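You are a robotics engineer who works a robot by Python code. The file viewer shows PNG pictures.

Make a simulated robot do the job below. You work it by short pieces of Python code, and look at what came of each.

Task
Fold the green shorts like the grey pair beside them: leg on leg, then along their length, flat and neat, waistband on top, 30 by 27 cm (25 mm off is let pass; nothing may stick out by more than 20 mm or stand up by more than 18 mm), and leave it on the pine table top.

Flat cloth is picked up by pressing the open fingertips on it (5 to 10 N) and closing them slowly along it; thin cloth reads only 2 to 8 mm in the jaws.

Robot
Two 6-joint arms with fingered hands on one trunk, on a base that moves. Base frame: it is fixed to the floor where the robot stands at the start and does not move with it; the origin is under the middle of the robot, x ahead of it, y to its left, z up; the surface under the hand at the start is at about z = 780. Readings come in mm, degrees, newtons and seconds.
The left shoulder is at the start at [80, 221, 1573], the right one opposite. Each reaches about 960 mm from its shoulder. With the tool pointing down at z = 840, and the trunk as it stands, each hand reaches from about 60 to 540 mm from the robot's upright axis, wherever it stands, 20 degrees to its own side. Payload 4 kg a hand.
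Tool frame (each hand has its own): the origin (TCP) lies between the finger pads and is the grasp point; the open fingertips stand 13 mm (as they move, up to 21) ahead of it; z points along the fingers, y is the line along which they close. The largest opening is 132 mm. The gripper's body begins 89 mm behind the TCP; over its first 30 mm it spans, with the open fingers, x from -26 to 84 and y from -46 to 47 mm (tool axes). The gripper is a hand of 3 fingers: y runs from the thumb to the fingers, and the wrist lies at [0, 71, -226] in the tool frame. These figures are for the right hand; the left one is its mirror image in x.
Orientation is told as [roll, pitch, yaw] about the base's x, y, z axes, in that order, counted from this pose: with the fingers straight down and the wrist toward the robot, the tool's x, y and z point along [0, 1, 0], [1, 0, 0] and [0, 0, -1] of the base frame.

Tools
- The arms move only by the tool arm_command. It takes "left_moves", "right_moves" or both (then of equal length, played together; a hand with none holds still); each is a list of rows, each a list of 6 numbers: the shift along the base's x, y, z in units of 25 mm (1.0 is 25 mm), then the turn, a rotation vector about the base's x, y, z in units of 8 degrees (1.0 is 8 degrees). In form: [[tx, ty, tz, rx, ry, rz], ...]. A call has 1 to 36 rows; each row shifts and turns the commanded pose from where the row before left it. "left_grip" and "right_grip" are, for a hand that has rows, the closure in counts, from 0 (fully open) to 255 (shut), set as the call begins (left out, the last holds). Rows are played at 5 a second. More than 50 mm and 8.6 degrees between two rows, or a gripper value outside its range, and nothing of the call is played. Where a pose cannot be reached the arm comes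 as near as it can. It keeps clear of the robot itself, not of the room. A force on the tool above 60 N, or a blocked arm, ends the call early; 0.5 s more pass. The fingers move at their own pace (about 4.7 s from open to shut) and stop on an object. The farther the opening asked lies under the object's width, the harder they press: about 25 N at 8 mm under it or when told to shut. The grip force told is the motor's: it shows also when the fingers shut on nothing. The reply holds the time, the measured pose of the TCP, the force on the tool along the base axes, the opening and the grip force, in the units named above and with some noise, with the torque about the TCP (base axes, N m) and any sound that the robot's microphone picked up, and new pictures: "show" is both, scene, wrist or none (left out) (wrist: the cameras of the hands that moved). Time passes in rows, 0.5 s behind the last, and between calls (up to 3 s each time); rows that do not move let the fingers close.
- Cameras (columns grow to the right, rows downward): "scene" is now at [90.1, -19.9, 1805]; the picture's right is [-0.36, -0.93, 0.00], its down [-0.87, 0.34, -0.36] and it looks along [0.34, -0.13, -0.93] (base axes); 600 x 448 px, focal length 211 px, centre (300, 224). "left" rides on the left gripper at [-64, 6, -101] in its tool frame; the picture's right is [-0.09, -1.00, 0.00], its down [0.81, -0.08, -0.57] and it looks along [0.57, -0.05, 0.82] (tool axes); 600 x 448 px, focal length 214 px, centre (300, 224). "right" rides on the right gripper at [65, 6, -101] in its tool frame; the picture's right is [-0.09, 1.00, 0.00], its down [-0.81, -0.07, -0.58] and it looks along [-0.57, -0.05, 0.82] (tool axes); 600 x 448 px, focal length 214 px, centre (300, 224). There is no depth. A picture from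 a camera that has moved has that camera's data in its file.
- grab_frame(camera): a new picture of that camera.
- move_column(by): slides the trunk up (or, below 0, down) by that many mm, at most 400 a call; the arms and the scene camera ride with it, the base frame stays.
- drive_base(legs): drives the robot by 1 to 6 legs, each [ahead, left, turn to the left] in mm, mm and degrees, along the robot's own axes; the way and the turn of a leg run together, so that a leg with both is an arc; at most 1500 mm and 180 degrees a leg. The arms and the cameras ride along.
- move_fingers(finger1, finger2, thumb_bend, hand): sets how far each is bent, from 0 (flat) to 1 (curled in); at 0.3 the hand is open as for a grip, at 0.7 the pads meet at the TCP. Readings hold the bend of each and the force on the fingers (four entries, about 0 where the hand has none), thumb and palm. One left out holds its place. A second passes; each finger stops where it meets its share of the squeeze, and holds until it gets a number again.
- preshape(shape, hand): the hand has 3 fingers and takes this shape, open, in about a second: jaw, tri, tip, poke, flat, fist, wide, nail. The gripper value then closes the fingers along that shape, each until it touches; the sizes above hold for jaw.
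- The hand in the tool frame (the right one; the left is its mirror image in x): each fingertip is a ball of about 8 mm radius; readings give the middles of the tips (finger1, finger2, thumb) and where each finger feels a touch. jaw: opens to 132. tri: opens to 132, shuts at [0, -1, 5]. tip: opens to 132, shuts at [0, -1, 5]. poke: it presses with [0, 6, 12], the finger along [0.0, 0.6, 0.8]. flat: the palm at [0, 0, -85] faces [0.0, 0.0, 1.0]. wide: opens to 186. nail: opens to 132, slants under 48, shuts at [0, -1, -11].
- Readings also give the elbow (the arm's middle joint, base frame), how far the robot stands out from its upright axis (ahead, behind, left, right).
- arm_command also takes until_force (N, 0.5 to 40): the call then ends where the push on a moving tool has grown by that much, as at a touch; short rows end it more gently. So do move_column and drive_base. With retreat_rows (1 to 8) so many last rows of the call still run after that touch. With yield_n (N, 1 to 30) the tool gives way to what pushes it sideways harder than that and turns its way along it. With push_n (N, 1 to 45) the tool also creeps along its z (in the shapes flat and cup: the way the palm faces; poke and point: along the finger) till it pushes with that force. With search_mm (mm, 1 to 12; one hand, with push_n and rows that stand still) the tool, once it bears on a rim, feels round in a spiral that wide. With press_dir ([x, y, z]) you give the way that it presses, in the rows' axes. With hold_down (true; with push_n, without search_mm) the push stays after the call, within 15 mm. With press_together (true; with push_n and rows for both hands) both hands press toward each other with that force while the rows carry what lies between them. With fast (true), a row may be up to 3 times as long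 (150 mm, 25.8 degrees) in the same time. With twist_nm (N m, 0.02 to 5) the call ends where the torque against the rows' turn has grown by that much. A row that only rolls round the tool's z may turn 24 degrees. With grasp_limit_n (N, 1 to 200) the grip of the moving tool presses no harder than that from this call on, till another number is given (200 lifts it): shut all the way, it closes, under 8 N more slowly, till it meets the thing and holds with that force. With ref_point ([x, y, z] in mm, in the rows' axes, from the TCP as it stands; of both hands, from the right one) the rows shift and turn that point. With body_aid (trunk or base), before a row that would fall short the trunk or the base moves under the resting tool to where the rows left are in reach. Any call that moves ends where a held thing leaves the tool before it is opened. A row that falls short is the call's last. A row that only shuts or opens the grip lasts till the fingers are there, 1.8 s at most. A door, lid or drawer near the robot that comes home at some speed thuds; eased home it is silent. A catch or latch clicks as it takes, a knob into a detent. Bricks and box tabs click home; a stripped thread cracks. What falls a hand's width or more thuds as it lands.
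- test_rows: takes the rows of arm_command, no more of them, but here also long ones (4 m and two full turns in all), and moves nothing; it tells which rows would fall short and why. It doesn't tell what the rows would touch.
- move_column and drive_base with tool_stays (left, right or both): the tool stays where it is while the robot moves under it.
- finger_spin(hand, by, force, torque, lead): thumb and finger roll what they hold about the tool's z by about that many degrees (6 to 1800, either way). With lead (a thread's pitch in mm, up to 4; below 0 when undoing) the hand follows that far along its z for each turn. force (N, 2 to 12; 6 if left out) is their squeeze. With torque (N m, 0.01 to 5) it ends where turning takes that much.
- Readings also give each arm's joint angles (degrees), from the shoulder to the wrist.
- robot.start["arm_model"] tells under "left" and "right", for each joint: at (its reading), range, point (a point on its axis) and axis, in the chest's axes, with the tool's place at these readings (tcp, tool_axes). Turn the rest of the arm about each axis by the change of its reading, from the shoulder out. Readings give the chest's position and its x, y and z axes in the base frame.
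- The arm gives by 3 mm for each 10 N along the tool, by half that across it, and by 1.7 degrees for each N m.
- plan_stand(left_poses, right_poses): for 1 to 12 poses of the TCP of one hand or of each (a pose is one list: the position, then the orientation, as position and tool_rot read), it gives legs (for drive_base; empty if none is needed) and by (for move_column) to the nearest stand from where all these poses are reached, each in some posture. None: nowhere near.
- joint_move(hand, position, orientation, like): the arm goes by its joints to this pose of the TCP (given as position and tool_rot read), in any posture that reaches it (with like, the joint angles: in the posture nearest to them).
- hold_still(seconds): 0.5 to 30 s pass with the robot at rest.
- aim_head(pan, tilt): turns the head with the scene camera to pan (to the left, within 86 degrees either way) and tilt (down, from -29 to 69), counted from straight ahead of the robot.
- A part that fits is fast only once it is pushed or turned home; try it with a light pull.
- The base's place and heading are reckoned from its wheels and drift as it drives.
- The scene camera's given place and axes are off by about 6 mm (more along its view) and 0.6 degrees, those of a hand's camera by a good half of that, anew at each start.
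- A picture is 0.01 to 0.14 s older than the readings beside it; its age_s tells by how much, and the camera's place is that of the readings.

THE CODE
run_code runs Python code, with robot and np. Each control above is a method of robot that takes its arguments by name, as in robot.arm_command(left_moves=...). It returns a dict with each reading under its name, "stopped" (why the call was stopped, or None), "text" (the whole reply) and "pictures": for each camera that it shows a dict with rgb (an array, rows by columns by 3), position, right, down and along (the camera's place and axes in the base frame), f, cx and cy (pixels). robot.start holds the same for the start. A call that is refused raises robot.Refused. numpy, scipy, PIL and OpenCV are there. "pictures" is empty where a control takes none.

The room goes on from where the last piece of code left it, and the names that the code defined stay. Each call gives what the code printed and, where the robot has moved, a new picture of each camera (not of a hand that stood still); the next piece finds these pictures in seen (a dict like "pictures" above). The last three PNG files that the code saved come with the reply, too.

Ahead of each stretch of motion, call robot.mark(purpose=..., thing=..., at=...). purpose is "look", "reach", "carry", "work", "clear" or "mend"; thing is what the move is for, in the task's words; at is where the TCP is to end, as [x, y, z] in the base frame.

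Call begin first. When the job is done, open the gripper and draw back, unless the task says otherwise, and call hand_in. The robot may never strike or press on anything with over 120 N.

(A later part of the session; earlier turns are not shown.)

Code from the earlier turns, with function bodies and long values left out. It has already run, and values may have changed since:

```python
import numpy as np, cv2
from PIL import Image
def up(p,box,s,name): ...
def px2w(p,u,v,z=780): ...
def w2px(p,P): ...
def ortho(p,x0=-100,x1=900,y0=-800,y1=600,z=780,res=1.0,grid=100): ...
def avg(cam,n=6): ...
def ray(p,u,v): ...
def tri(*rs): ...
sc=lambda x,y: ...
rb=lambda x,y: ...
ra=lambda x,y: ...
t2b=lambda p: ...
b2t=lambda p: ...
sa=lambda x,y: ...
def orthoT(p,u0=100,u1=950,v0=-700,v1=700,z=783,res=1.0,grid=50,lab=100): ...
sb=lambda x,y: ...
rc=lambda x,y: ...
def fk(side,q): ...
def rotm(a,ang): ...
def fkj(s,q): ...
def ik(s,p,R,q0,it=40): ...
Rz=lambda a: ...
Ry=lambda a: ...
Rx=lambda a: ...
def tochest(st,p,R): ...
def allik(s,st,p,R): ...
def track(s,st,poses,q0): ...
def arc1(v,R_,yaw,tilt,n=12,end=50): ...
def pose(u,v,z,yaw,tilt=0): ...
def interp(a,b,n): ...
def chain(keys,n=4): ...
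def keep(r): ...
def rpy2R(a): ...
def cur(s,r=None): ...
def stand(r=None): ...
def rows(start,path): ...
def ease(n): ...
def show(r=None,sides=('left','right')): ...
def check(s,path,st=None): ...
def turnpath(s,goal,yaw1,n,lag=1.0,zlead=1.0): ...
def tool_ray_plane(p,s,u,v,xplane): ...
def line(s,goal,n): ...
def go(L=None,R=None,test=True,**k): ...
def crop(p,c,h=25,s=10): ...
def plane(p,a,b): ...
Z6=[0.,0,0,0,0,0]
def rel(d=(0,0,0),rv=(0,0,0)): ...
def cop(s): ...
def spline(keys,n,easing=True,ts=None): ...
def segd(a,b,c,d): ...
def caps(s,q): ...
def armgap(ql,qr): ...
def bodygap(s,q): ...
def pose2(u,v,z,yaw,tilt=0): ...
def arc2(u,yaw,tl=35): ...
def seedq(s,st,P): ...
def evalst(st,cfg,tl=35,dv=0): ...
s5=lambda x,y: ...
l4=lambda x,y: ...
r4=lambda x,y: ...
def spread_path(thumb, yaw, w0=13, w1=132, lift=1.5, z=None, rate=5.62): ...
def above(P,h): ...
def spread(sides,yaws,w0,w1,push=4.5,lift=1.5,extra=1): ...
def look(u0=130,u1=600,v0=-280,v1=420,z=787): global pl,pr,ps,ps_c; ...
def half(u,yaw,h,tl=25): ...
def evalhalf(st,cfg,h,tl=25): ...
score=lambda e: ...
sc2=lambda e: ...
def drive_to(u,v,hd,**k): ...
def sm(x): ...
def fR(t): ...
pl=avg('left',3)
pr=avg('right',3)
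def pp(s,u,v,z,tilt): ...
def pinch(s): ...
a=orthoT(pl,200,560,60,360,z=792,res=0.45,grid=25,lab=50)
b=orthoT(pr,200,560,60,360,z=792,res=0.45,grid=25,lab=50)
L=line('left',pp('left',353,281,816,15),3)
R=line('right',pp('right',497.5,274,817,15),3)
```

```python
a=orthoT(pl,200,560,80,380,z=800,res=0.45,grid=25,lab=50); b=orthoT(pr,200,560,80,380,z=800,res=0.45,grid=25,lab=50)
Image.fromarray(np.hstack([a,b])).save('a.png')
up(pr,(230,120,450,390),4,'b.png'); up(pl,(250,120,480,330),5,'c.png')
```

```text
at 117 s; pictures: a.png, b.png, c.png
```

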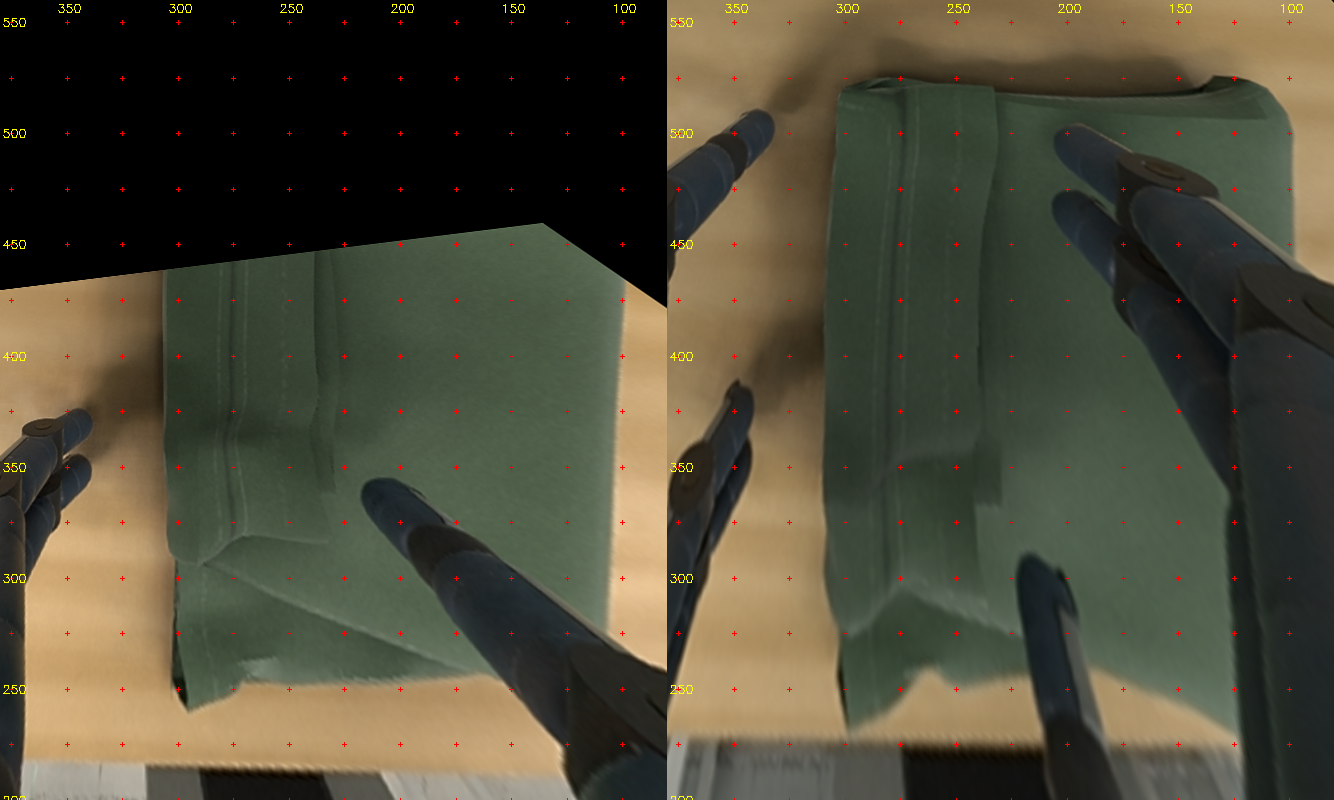

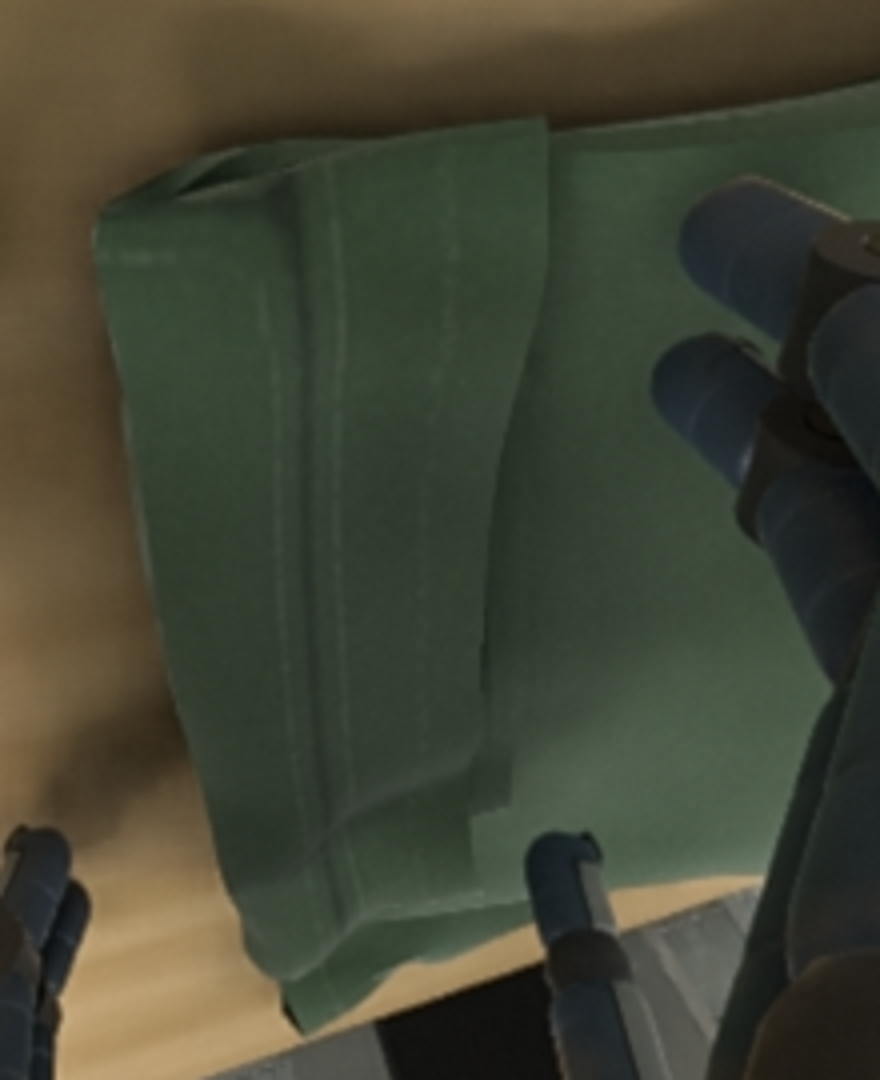

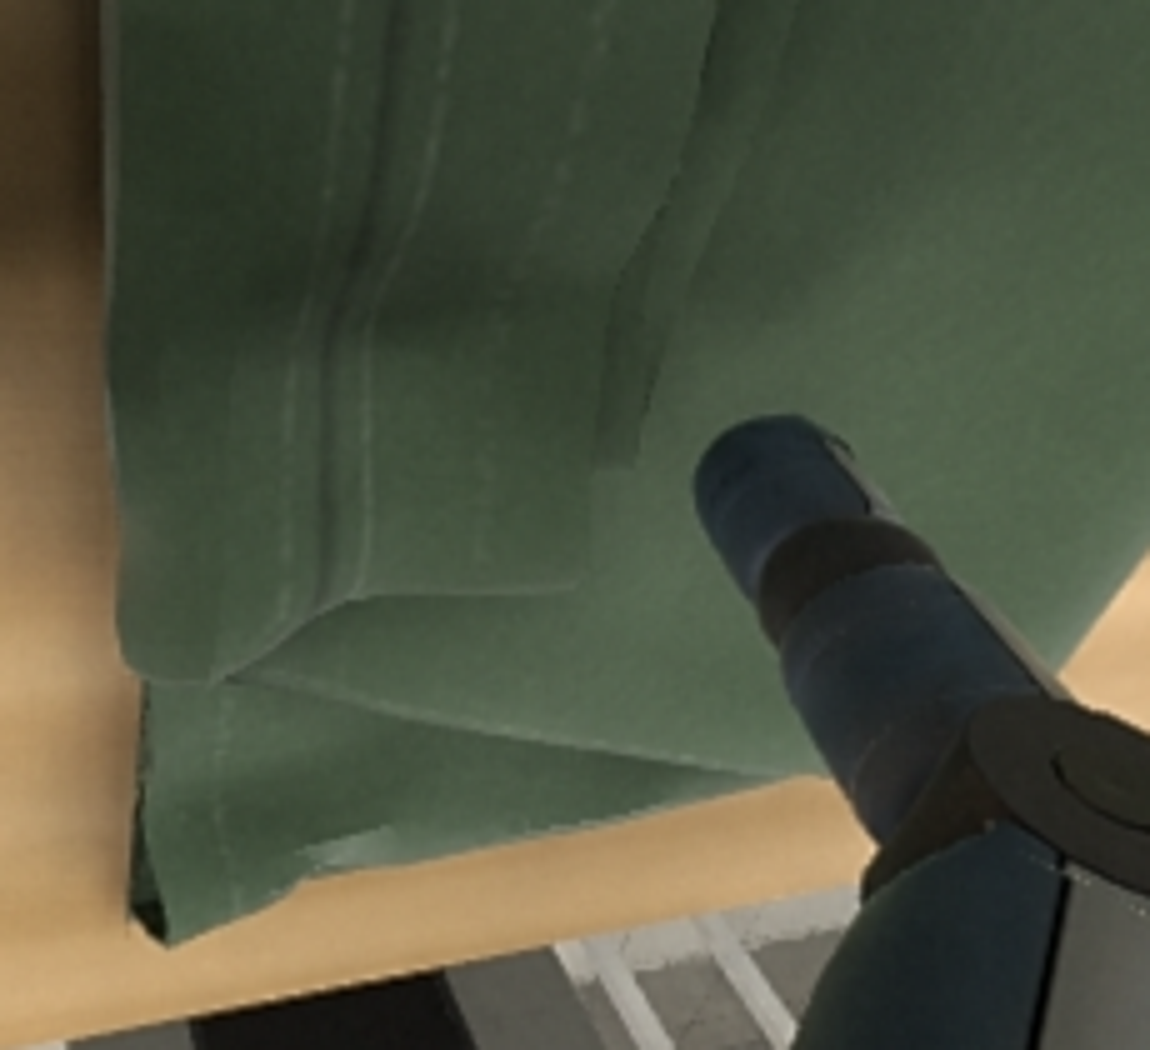

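```python
L=spline([cur('left'),pose2(353,275,812,89,6),pose2(353,273,807.5,89,-1)],5)
R=spline([cur('right'),pose2(492,270,814,-91,6),pose2(489,269,810,-91,-1)],5)
L+=interp(L[-1],pose2(355.5,353,807.5,89,-1),9); R+=interp(R[-1],pose2(491.5,349,810,-91,-1),9)
r=go(L,R)
look(130,600,-100,500)
```

```text
t 121.1 stopped None stand [  -8.2  190.5    8.1 1497.6]
left uvz [354.8 353.2 807.5] yaw 89.1 zaxis [ -0.1   1.1 -57.3] F [-0.6 -1.2  1.2] T [0.09, -0.14, 0.03] w 106.7 g 0.1
    q [-8.3, -8.2, 0.0, 90.1, 39.1, -84.1, 84.3] bend [0.38, 0.38, 0.38] ff [0.1, 0.0, 0.0, 0.0, 0.0, 0.0] tips [[-12.2, 61.1, 4.5], [12.4, 60.6, 5.0], [0.3, -61.6, 3.7]]
right uvz [492.  348.7 809.8] yaw -90.9 zaxis [ -0.2   1.  -57.3] F [-0.2 -0.3  0.2] T [-0.02, 0.01, -0.02] w 106.0 g 0.1
    q [-28.6, 20.3, 0.0, 54.9, 39.7, -54.6, 110.0] bend [0.38, 0.38, 0.38] ff [0.0, 0.1, 0.0, 0.0, 0.0, 0.0] tips [[12.3, 60.6, 5.8], [-12.6, 61.3, 5.1], [0.4, -61.7, 3.9]]
at 121 s; pictures: scene, right, left, a.png
```

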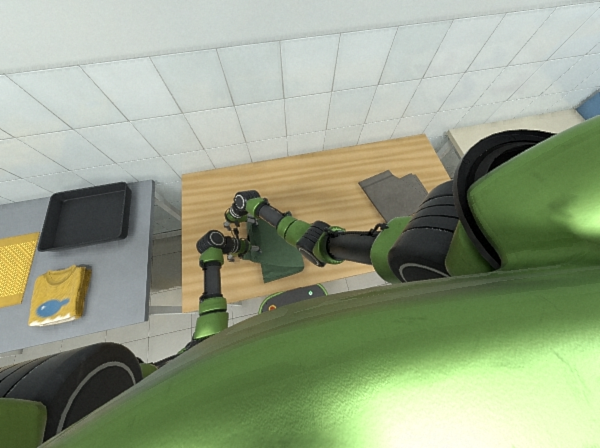

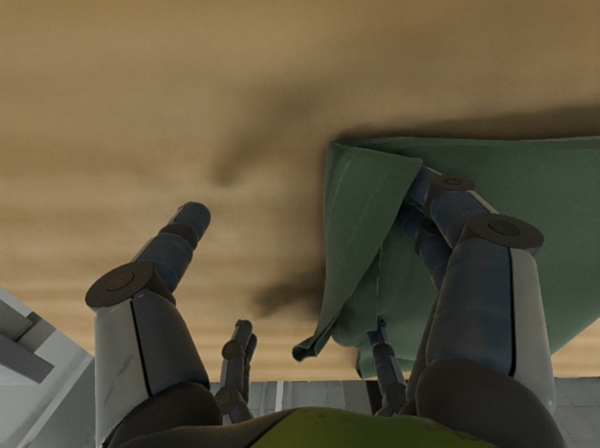

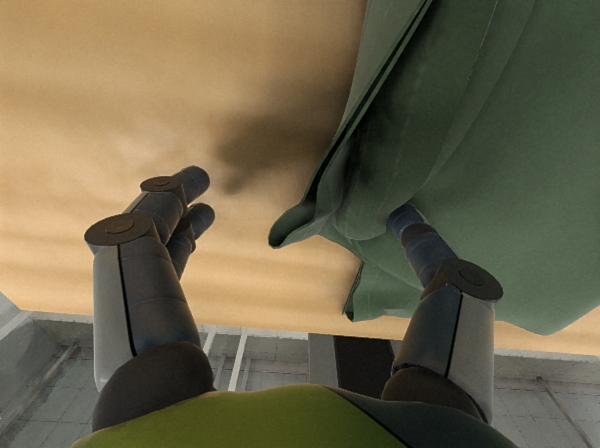

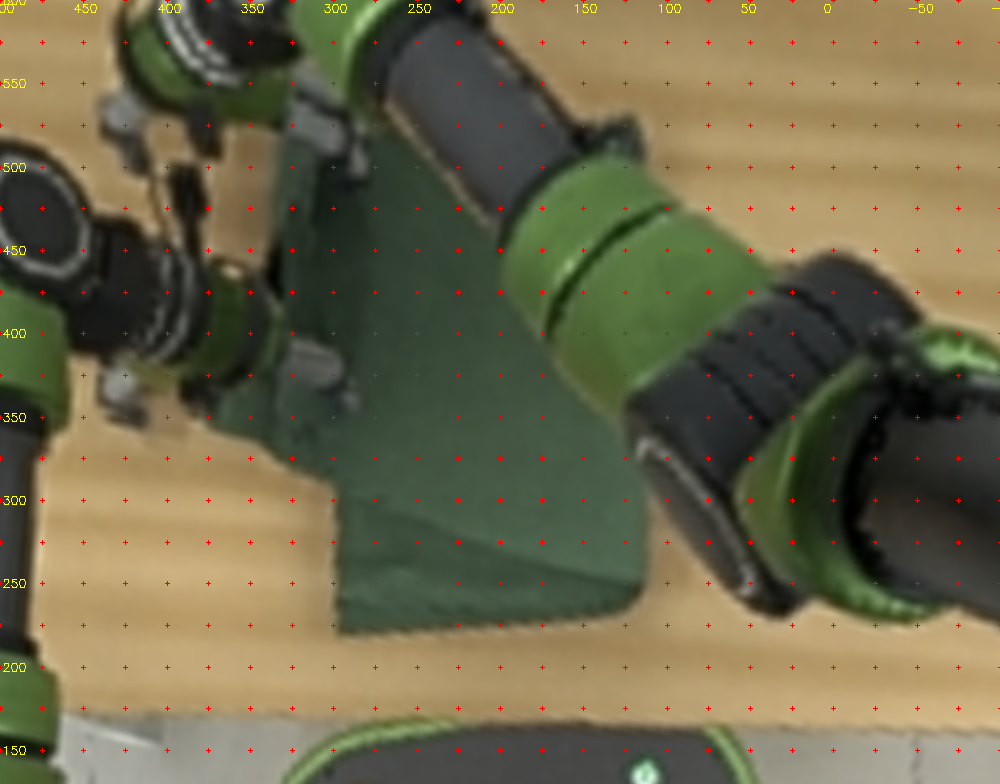

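```python
up(pl,(250,0,530,330),4,'b.png'); up(pr,(270,120,470,390),5,'c.png')
```

```text
at 121 s; pictures: b.png, c.png
```

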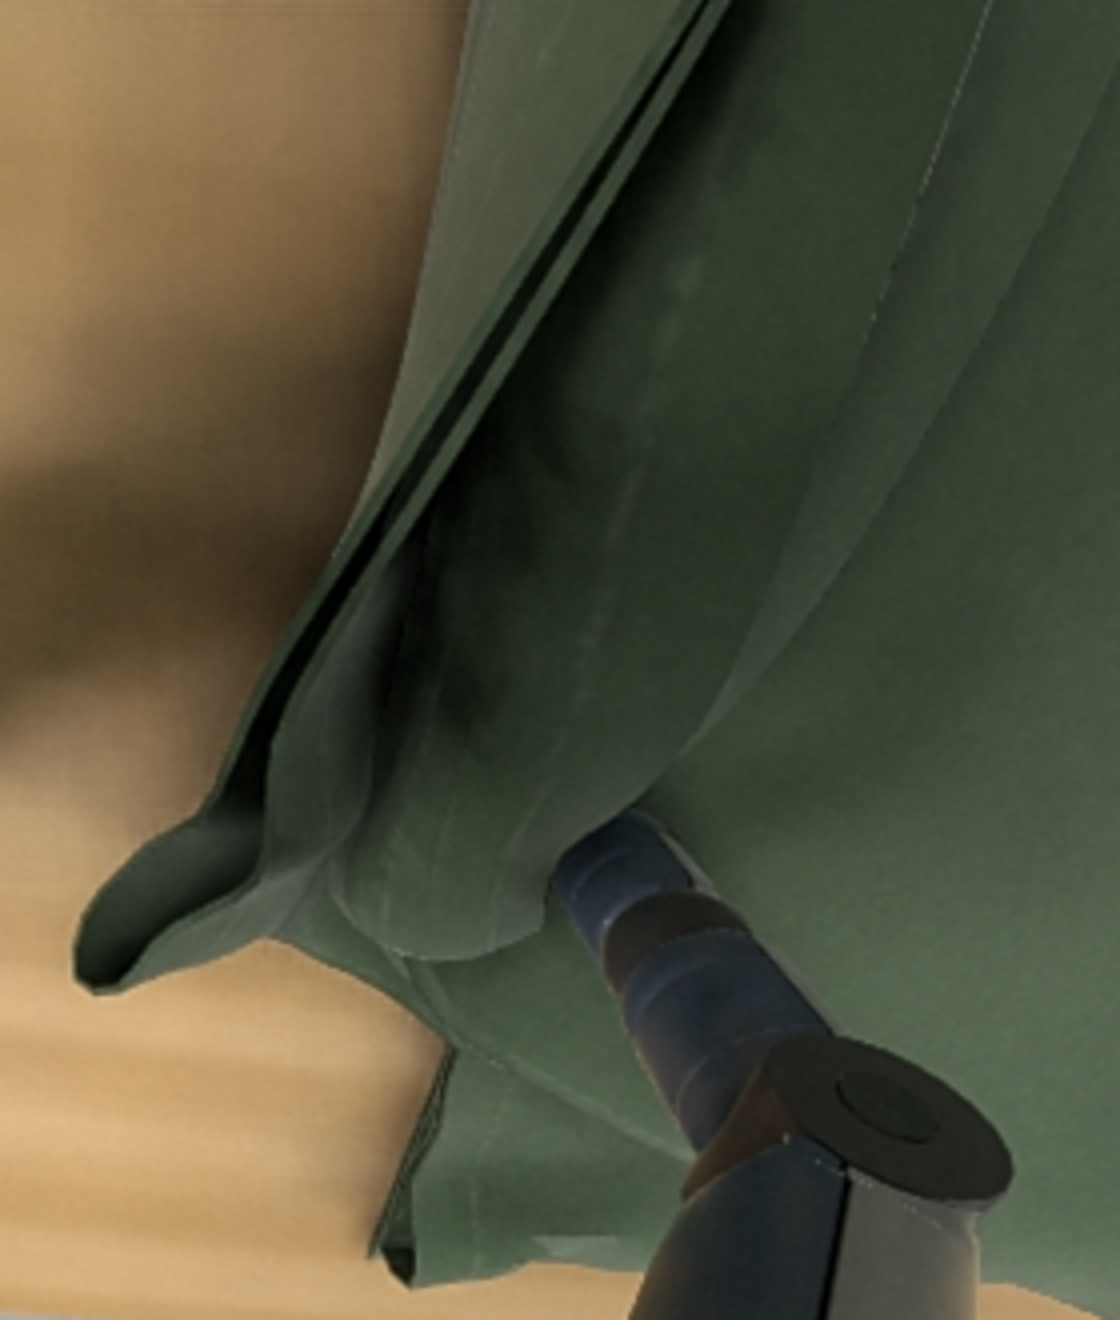

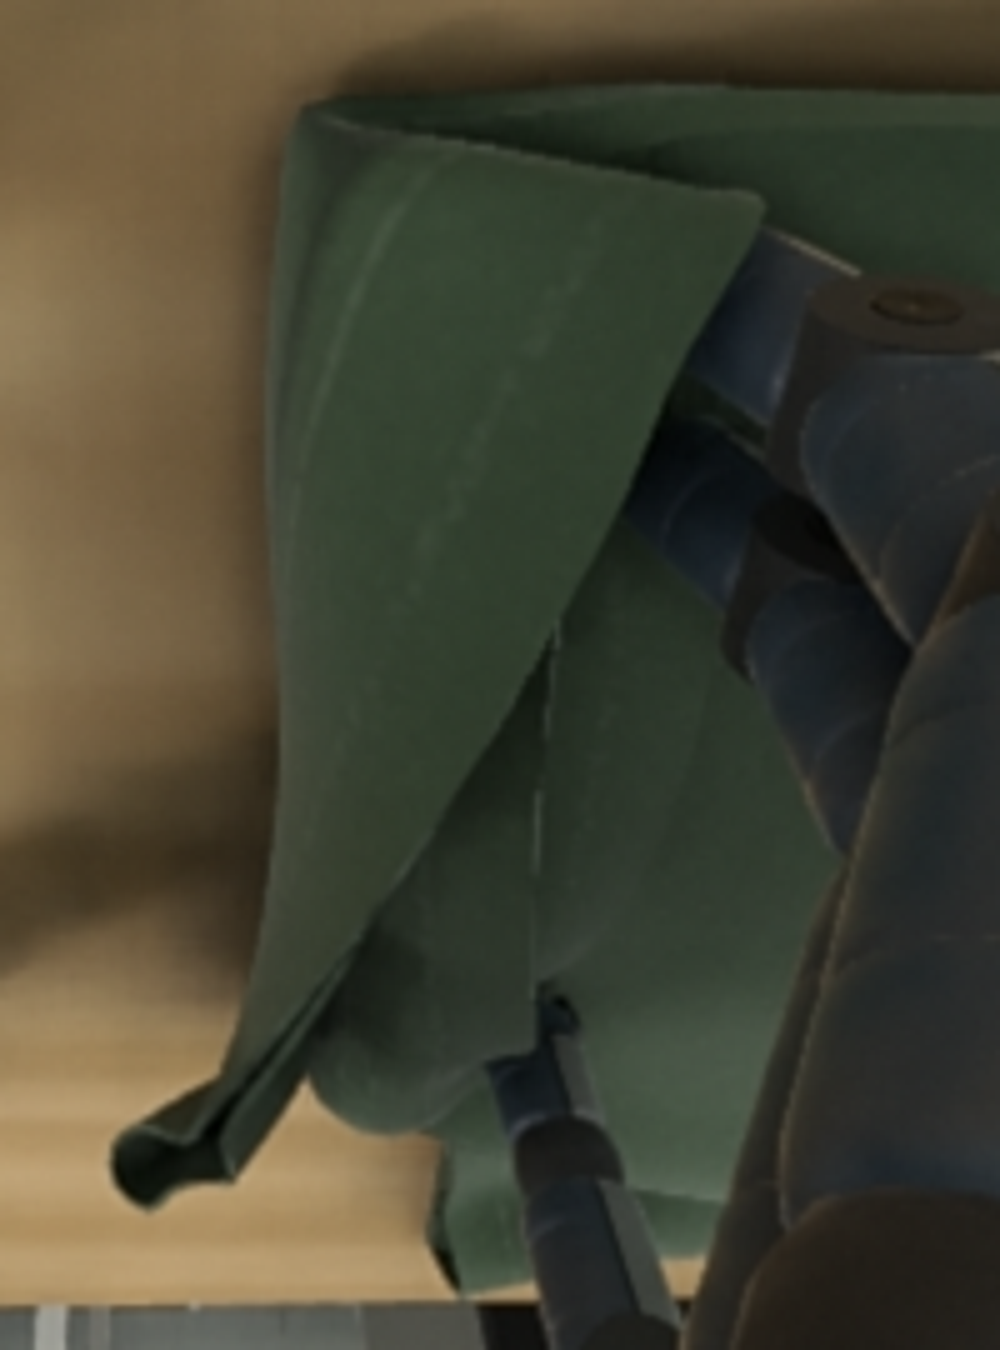

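```python
r5=lambda x,y:(270+x/5-.5,120+y/5-.5); l4=lambda x,y:(250+x/4-.5,y/4-.5)
for z in (793,797,803,810):
    print(z,'edge2 R',[b2t(px2w(pr,*r5(*q),z))[:2].round().tolist() for q in ((715,640),(680,770),(620,920))],' L',[b2t(px2w(pl,*l4(*q),z))[:2].round().tolist() for q in ((1120,50),(1000,300),(800,620))])
    print(z,'edge1 R',[b2t(px2w(pr,*r5(*q),z))[:2].round().tolist() for q in ((555,630),(540,800))],' L',[b2t(px2w(pl,*l4(*q),z))[:2].round().tolist() for q in ((993,0),(880,300))])
im=pr['rgb'].astype(float)[130:350,310:470]; im=np.clip((im-25)*3.2,0,255).astype(np.uint8)
Image.fromarray(im).resize((960,1320),Image.BICUBIC).save('b.png')
print(b2t(pr['position']).round(),b2t(pl['position']).round())
```

```text
793 edge2 R [[446.0, 272.0], [418.0, 272.0], [379.0, 276.0]]  L [[445.0, 273.0], [426.0, 273.0], [390.0, 278.0]]
793 edge1 R [[450.0, 295.0], [413.0, 294.0]]  L [[447.0, 287.0], [425.0, 285.0]]
797 edge2 R [[450.0, 274.0], [423.0, 275.0], [385.0, 278.0]]  L [[444.0, 276.0], [425.0, 276.0], [391.0, 280.0]]
797 edge1 R [[454.0, 297.0], [418.0, 295.0]]  L [[446.0, 290.0], [424.0, 288.0]]
803 edge2 R [[455.0, 278.0], [430.0, 278.0], [394.0, 282.0]]  L [[443.0, 280.0], [425.0, 280.0], [393.0, 284.0]]
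803 edge1 R [[459.0, 299.0], [425.0, 297.0]]  L [[445.0, 293.0], [424.0, 292.0]]
810 edge2 R [[462.0, 282.0], [439.0, 282.0], [405.0, 285.0]]  L [[441.0, 286.0], [425.0, 285.0], [395.0, 289.0]]
810 edge1 R [[466.0, 302.0], [434.0, 300.0]]  L [[443.0, 297.0], [424.0, 296.0]]
[557. 340. 910.] [419. 357. 908.]
at 121 s; pictures: b.png
```

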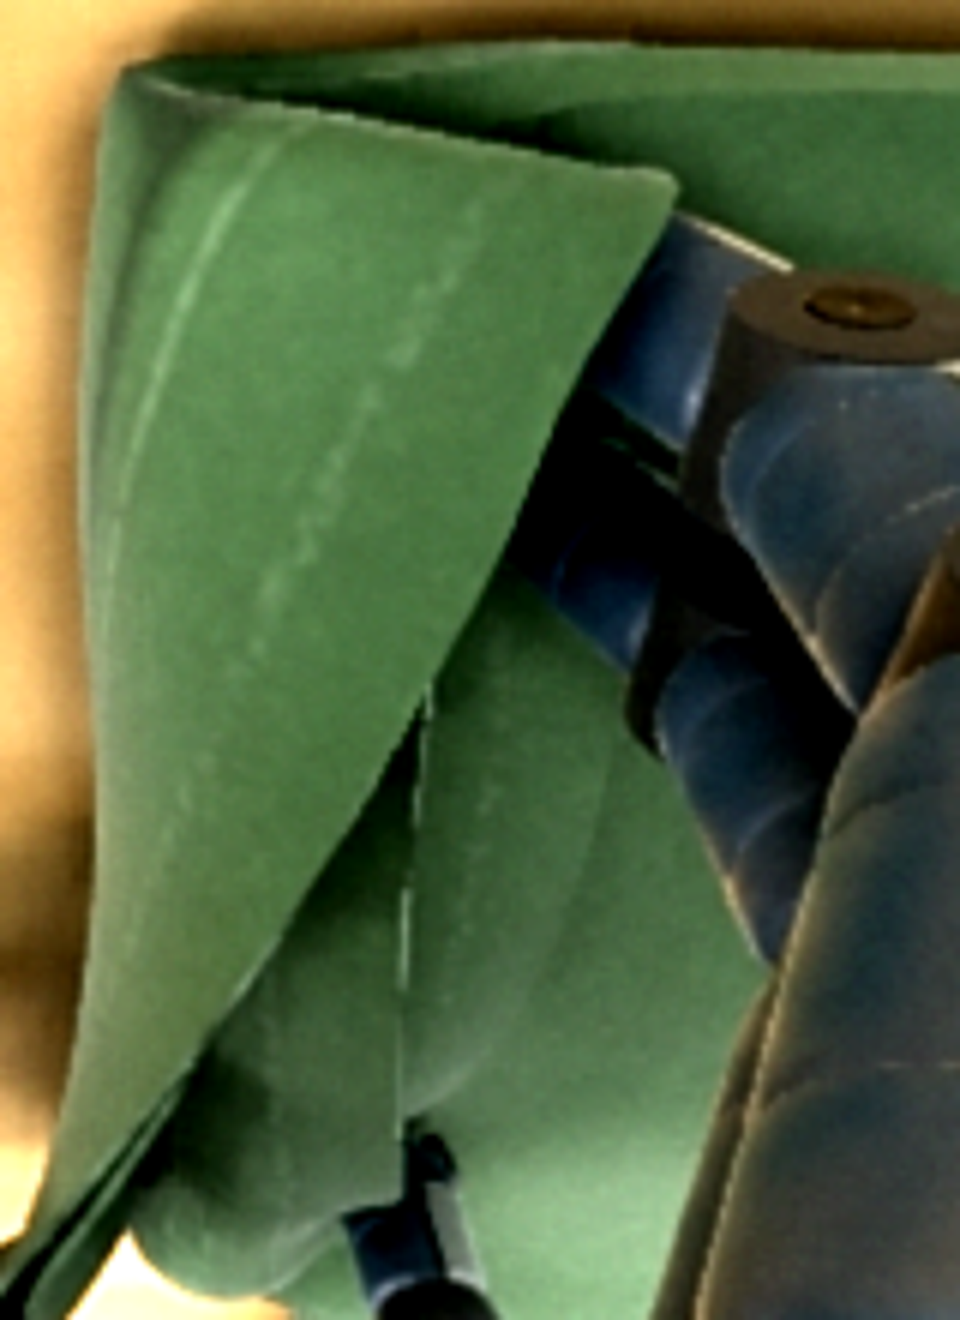

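```python
L=line('left',pose2(357,428,807,89,-1),9); R=line('right',pose2(491,422,808.5,-91,-1),9)
check('right',R); r=go(L,R)
look(130,600,-100,500)
```

```text
right err 0.0 at [] min [-34.9  21.7  32.4  40.1 -53.6 108. ] max [-29.   33.4  52.2  43.1 -43.7 109.9] step 3.1
t 123.7 stopped None stand [  -7.9  191.2    8.1 1497.6]
left uvz [358.  427.9 807.3] yaw 89.1 zaxis [ -0.1   1.  -57.3] F [-0.1 -1.6  0.8] T [0.1, -0.07, 0.03] w 106.9 g 0.1
    q [4.9, -6.5, 0.0, 88.4, 37.7, -92.3, 74.1] bend [0.38, 0.38, 0.37] ff [0.1, 0.0, 0.0, 0.1, 0.1, 0.0] tips [[-12.2, 61.1, 4.5], [12.4, 60.6, 5.0], [-0.1, -63.2, 3.2]]
right uvz [491.2 421.8 808.2] yaw -90.9 zaxis [ -0.2   1.  -57.3] F [-0.5 -0.4  0. ] T [-0.02, -0.05, -0.04] w 106.0 g 0.2
    q [-34.9, 32.1, 0.0, 35.3, 42.2, -44.8, 109.3] bend [0.38, 0.38, 0.38] ff [0.1, 0.0, 0.0, 0.1, 0.0, 0.0] tips [[12.3, 60.6, 5.8], [-12.6, 61.3, 5.1], [0.4, -61.7, 3.9]]
at 124 s; pictures: scene, right, left, a.png
```

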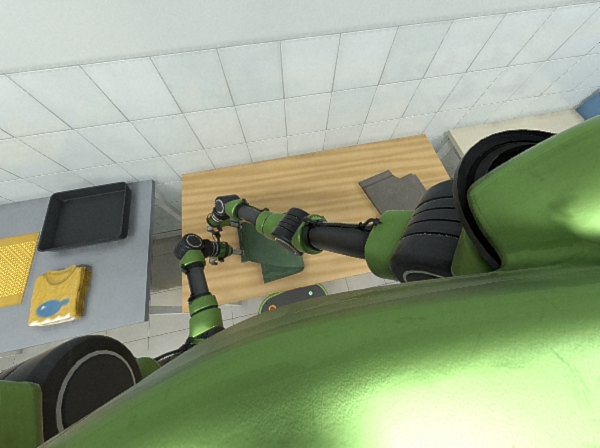

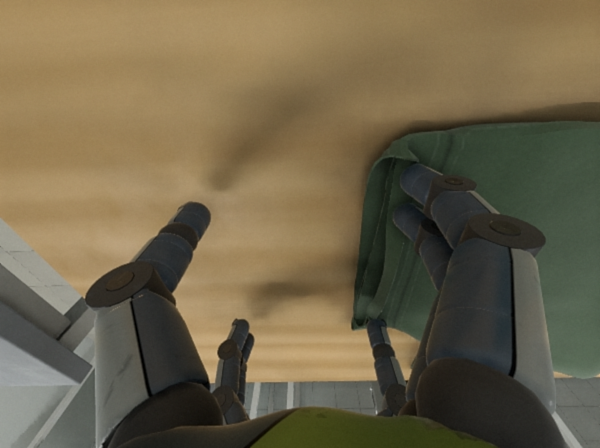

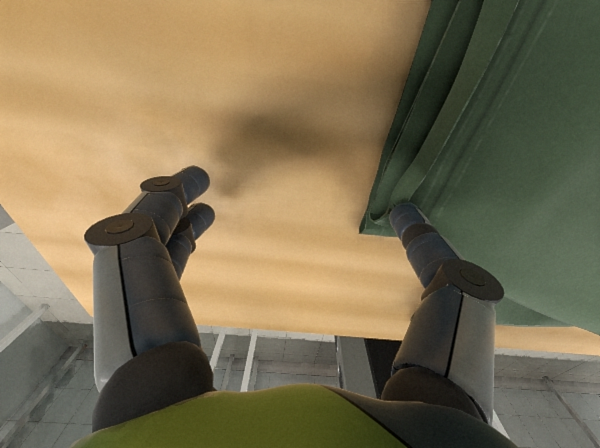

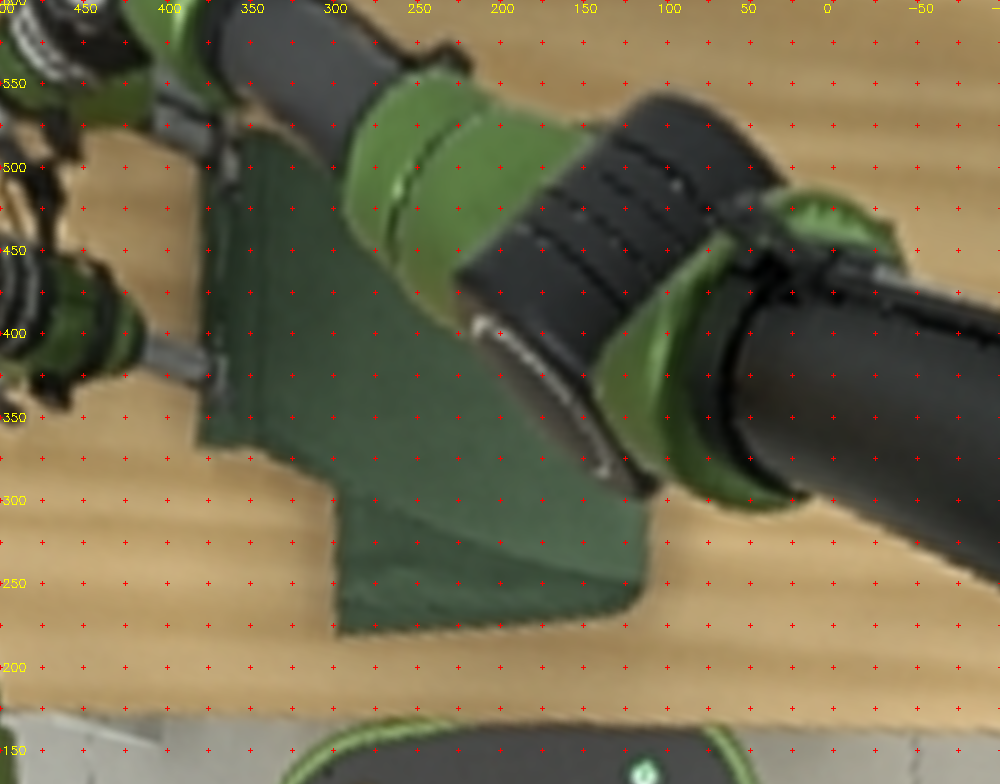

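```python
def enh(p,box,s,name,g=2.4,o=15):
    im=p['rgb'].astype(float)[box[1]:box[3],box[0]:box[2]]; im=np.clip((im-o)*g,0,255).astype(np.uint8)
    Image.fromarray(im).resize((im.shape[1]*s,im.shape[0]*s),Image.BICUBIC).save(name)
pl=avg('left',6); pr=avg('right',6)
enh(pl,(340,0,560,270),5,'b.png'); enh(pr,(330,110,490,350),6,'c.png')
a=orthoT(pl,280,560,220,440,z=793,res=0.35,grid=25,lab=50); b=orthoT(pr,280,560,220,440,z=793,res=0.35,grid=25,lab=50)
Image.fromarray(np.clip(np.hstack([a,b])*1.6,0,255).astype(np.uint8)).save('a.png')
```

```text
at 124 s; pictures: b.png, c.png, a.png
```

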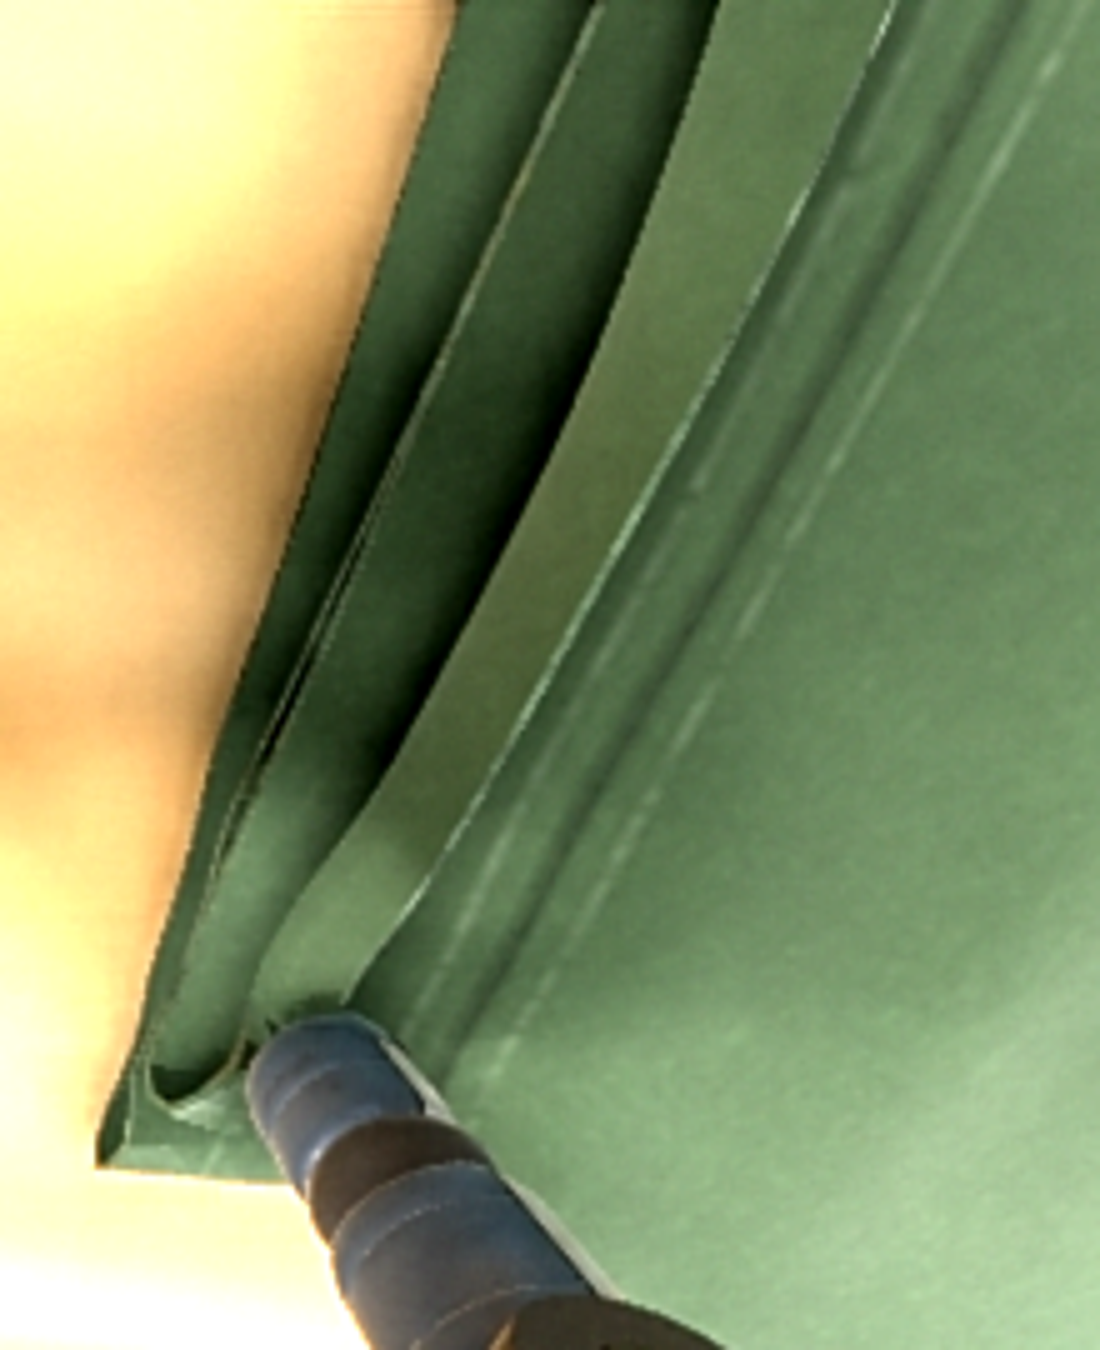

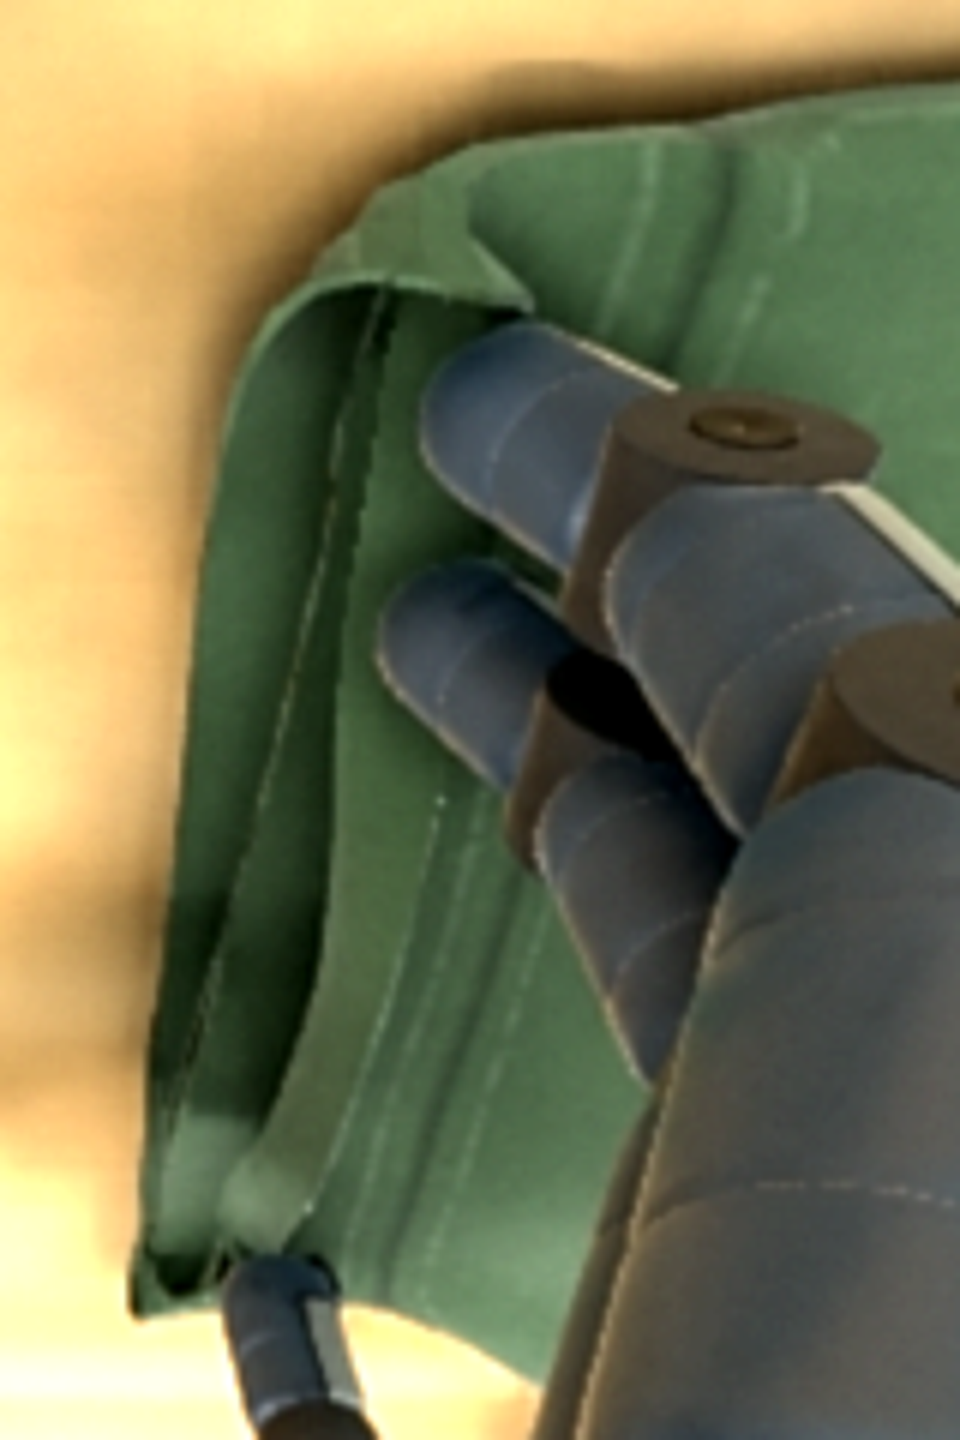

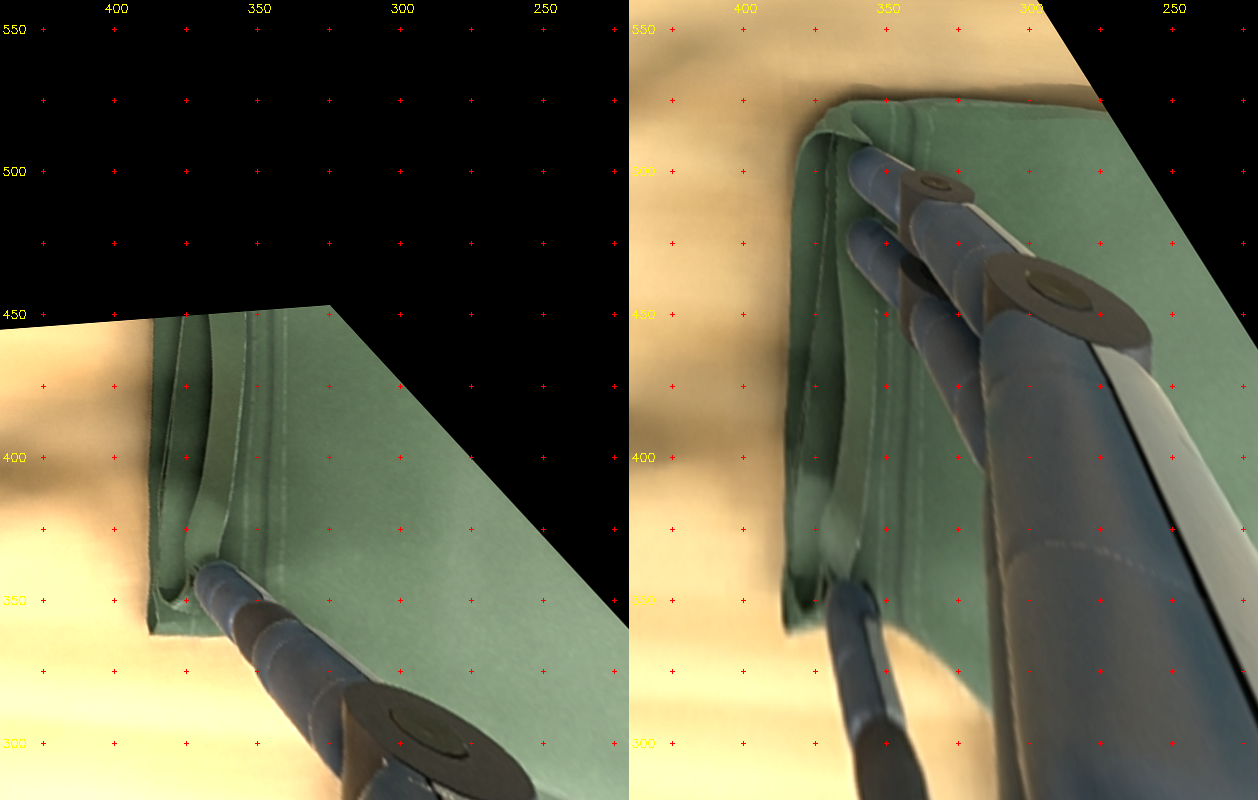

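```python
L=line('left',pose2(358,460,804.5,89,-1),7); R=line('right',pose2(490,452,806,-91,-1),7)
check('right',R); r=go(L,R)
look(130,600,-100,500)
enh(pl,(340,0,600,300),4,'b.png',2.0); enh(pr,(330,100,530,370),5,'c.png',2.0)
```

```text
right err 42.0 at [4 5 6] min [-37.2  34.4   9.7  43.9 -43.2  96.4] max [-35.   45.   30.6  53.  -34.6 107.2] step 9.8
t 125.8 stopped None stand [  -7.8  191.4    8.1 1497.1]
left uvz [357.  460.3 804. ] yaw 89.1 zaxis [ -0.1   1.2 -57.3] F [ 0.4 -0.9  0. ] T [0.13, -0.01, 0.0] w 106.0 g 0.1
    q [10.2, -5.2, 0.0, 86.7, 36.4, -95.0, 69.7] bend [0.38, 0.38, 0.38] ff [0.0, 0.0, 0.0, 0.0, 0.0, 0.1] tips [[-12.2, 61.1, 4.5], [12.4, 60.6, 5.0], [0.1, -62.1, 3.5]]
right uvz [489.5 451.2 806.2] yaw -91.5 zaxis [  0.2   0.8 -57.3] F [-0.5  0.3  0.4] T [-0.06, -0.07, -0.01] w 105.6 g 0.0
    q [-37.5, 44.2, 0.0, 11.7, 51.1, -34.7, 99.2] bend [0.38, 0.38, 0.38] ff [0.0, 0.0, 0.0, 0.1, 0.0, 0.0] tips [[12.1, 61.2, 4.5], [-12.6, 61.3, 5.1], [0.4, -61.7, 3.9]]
at 126 s; pictures: scene, right, left, a.png, b.png, c.png
```

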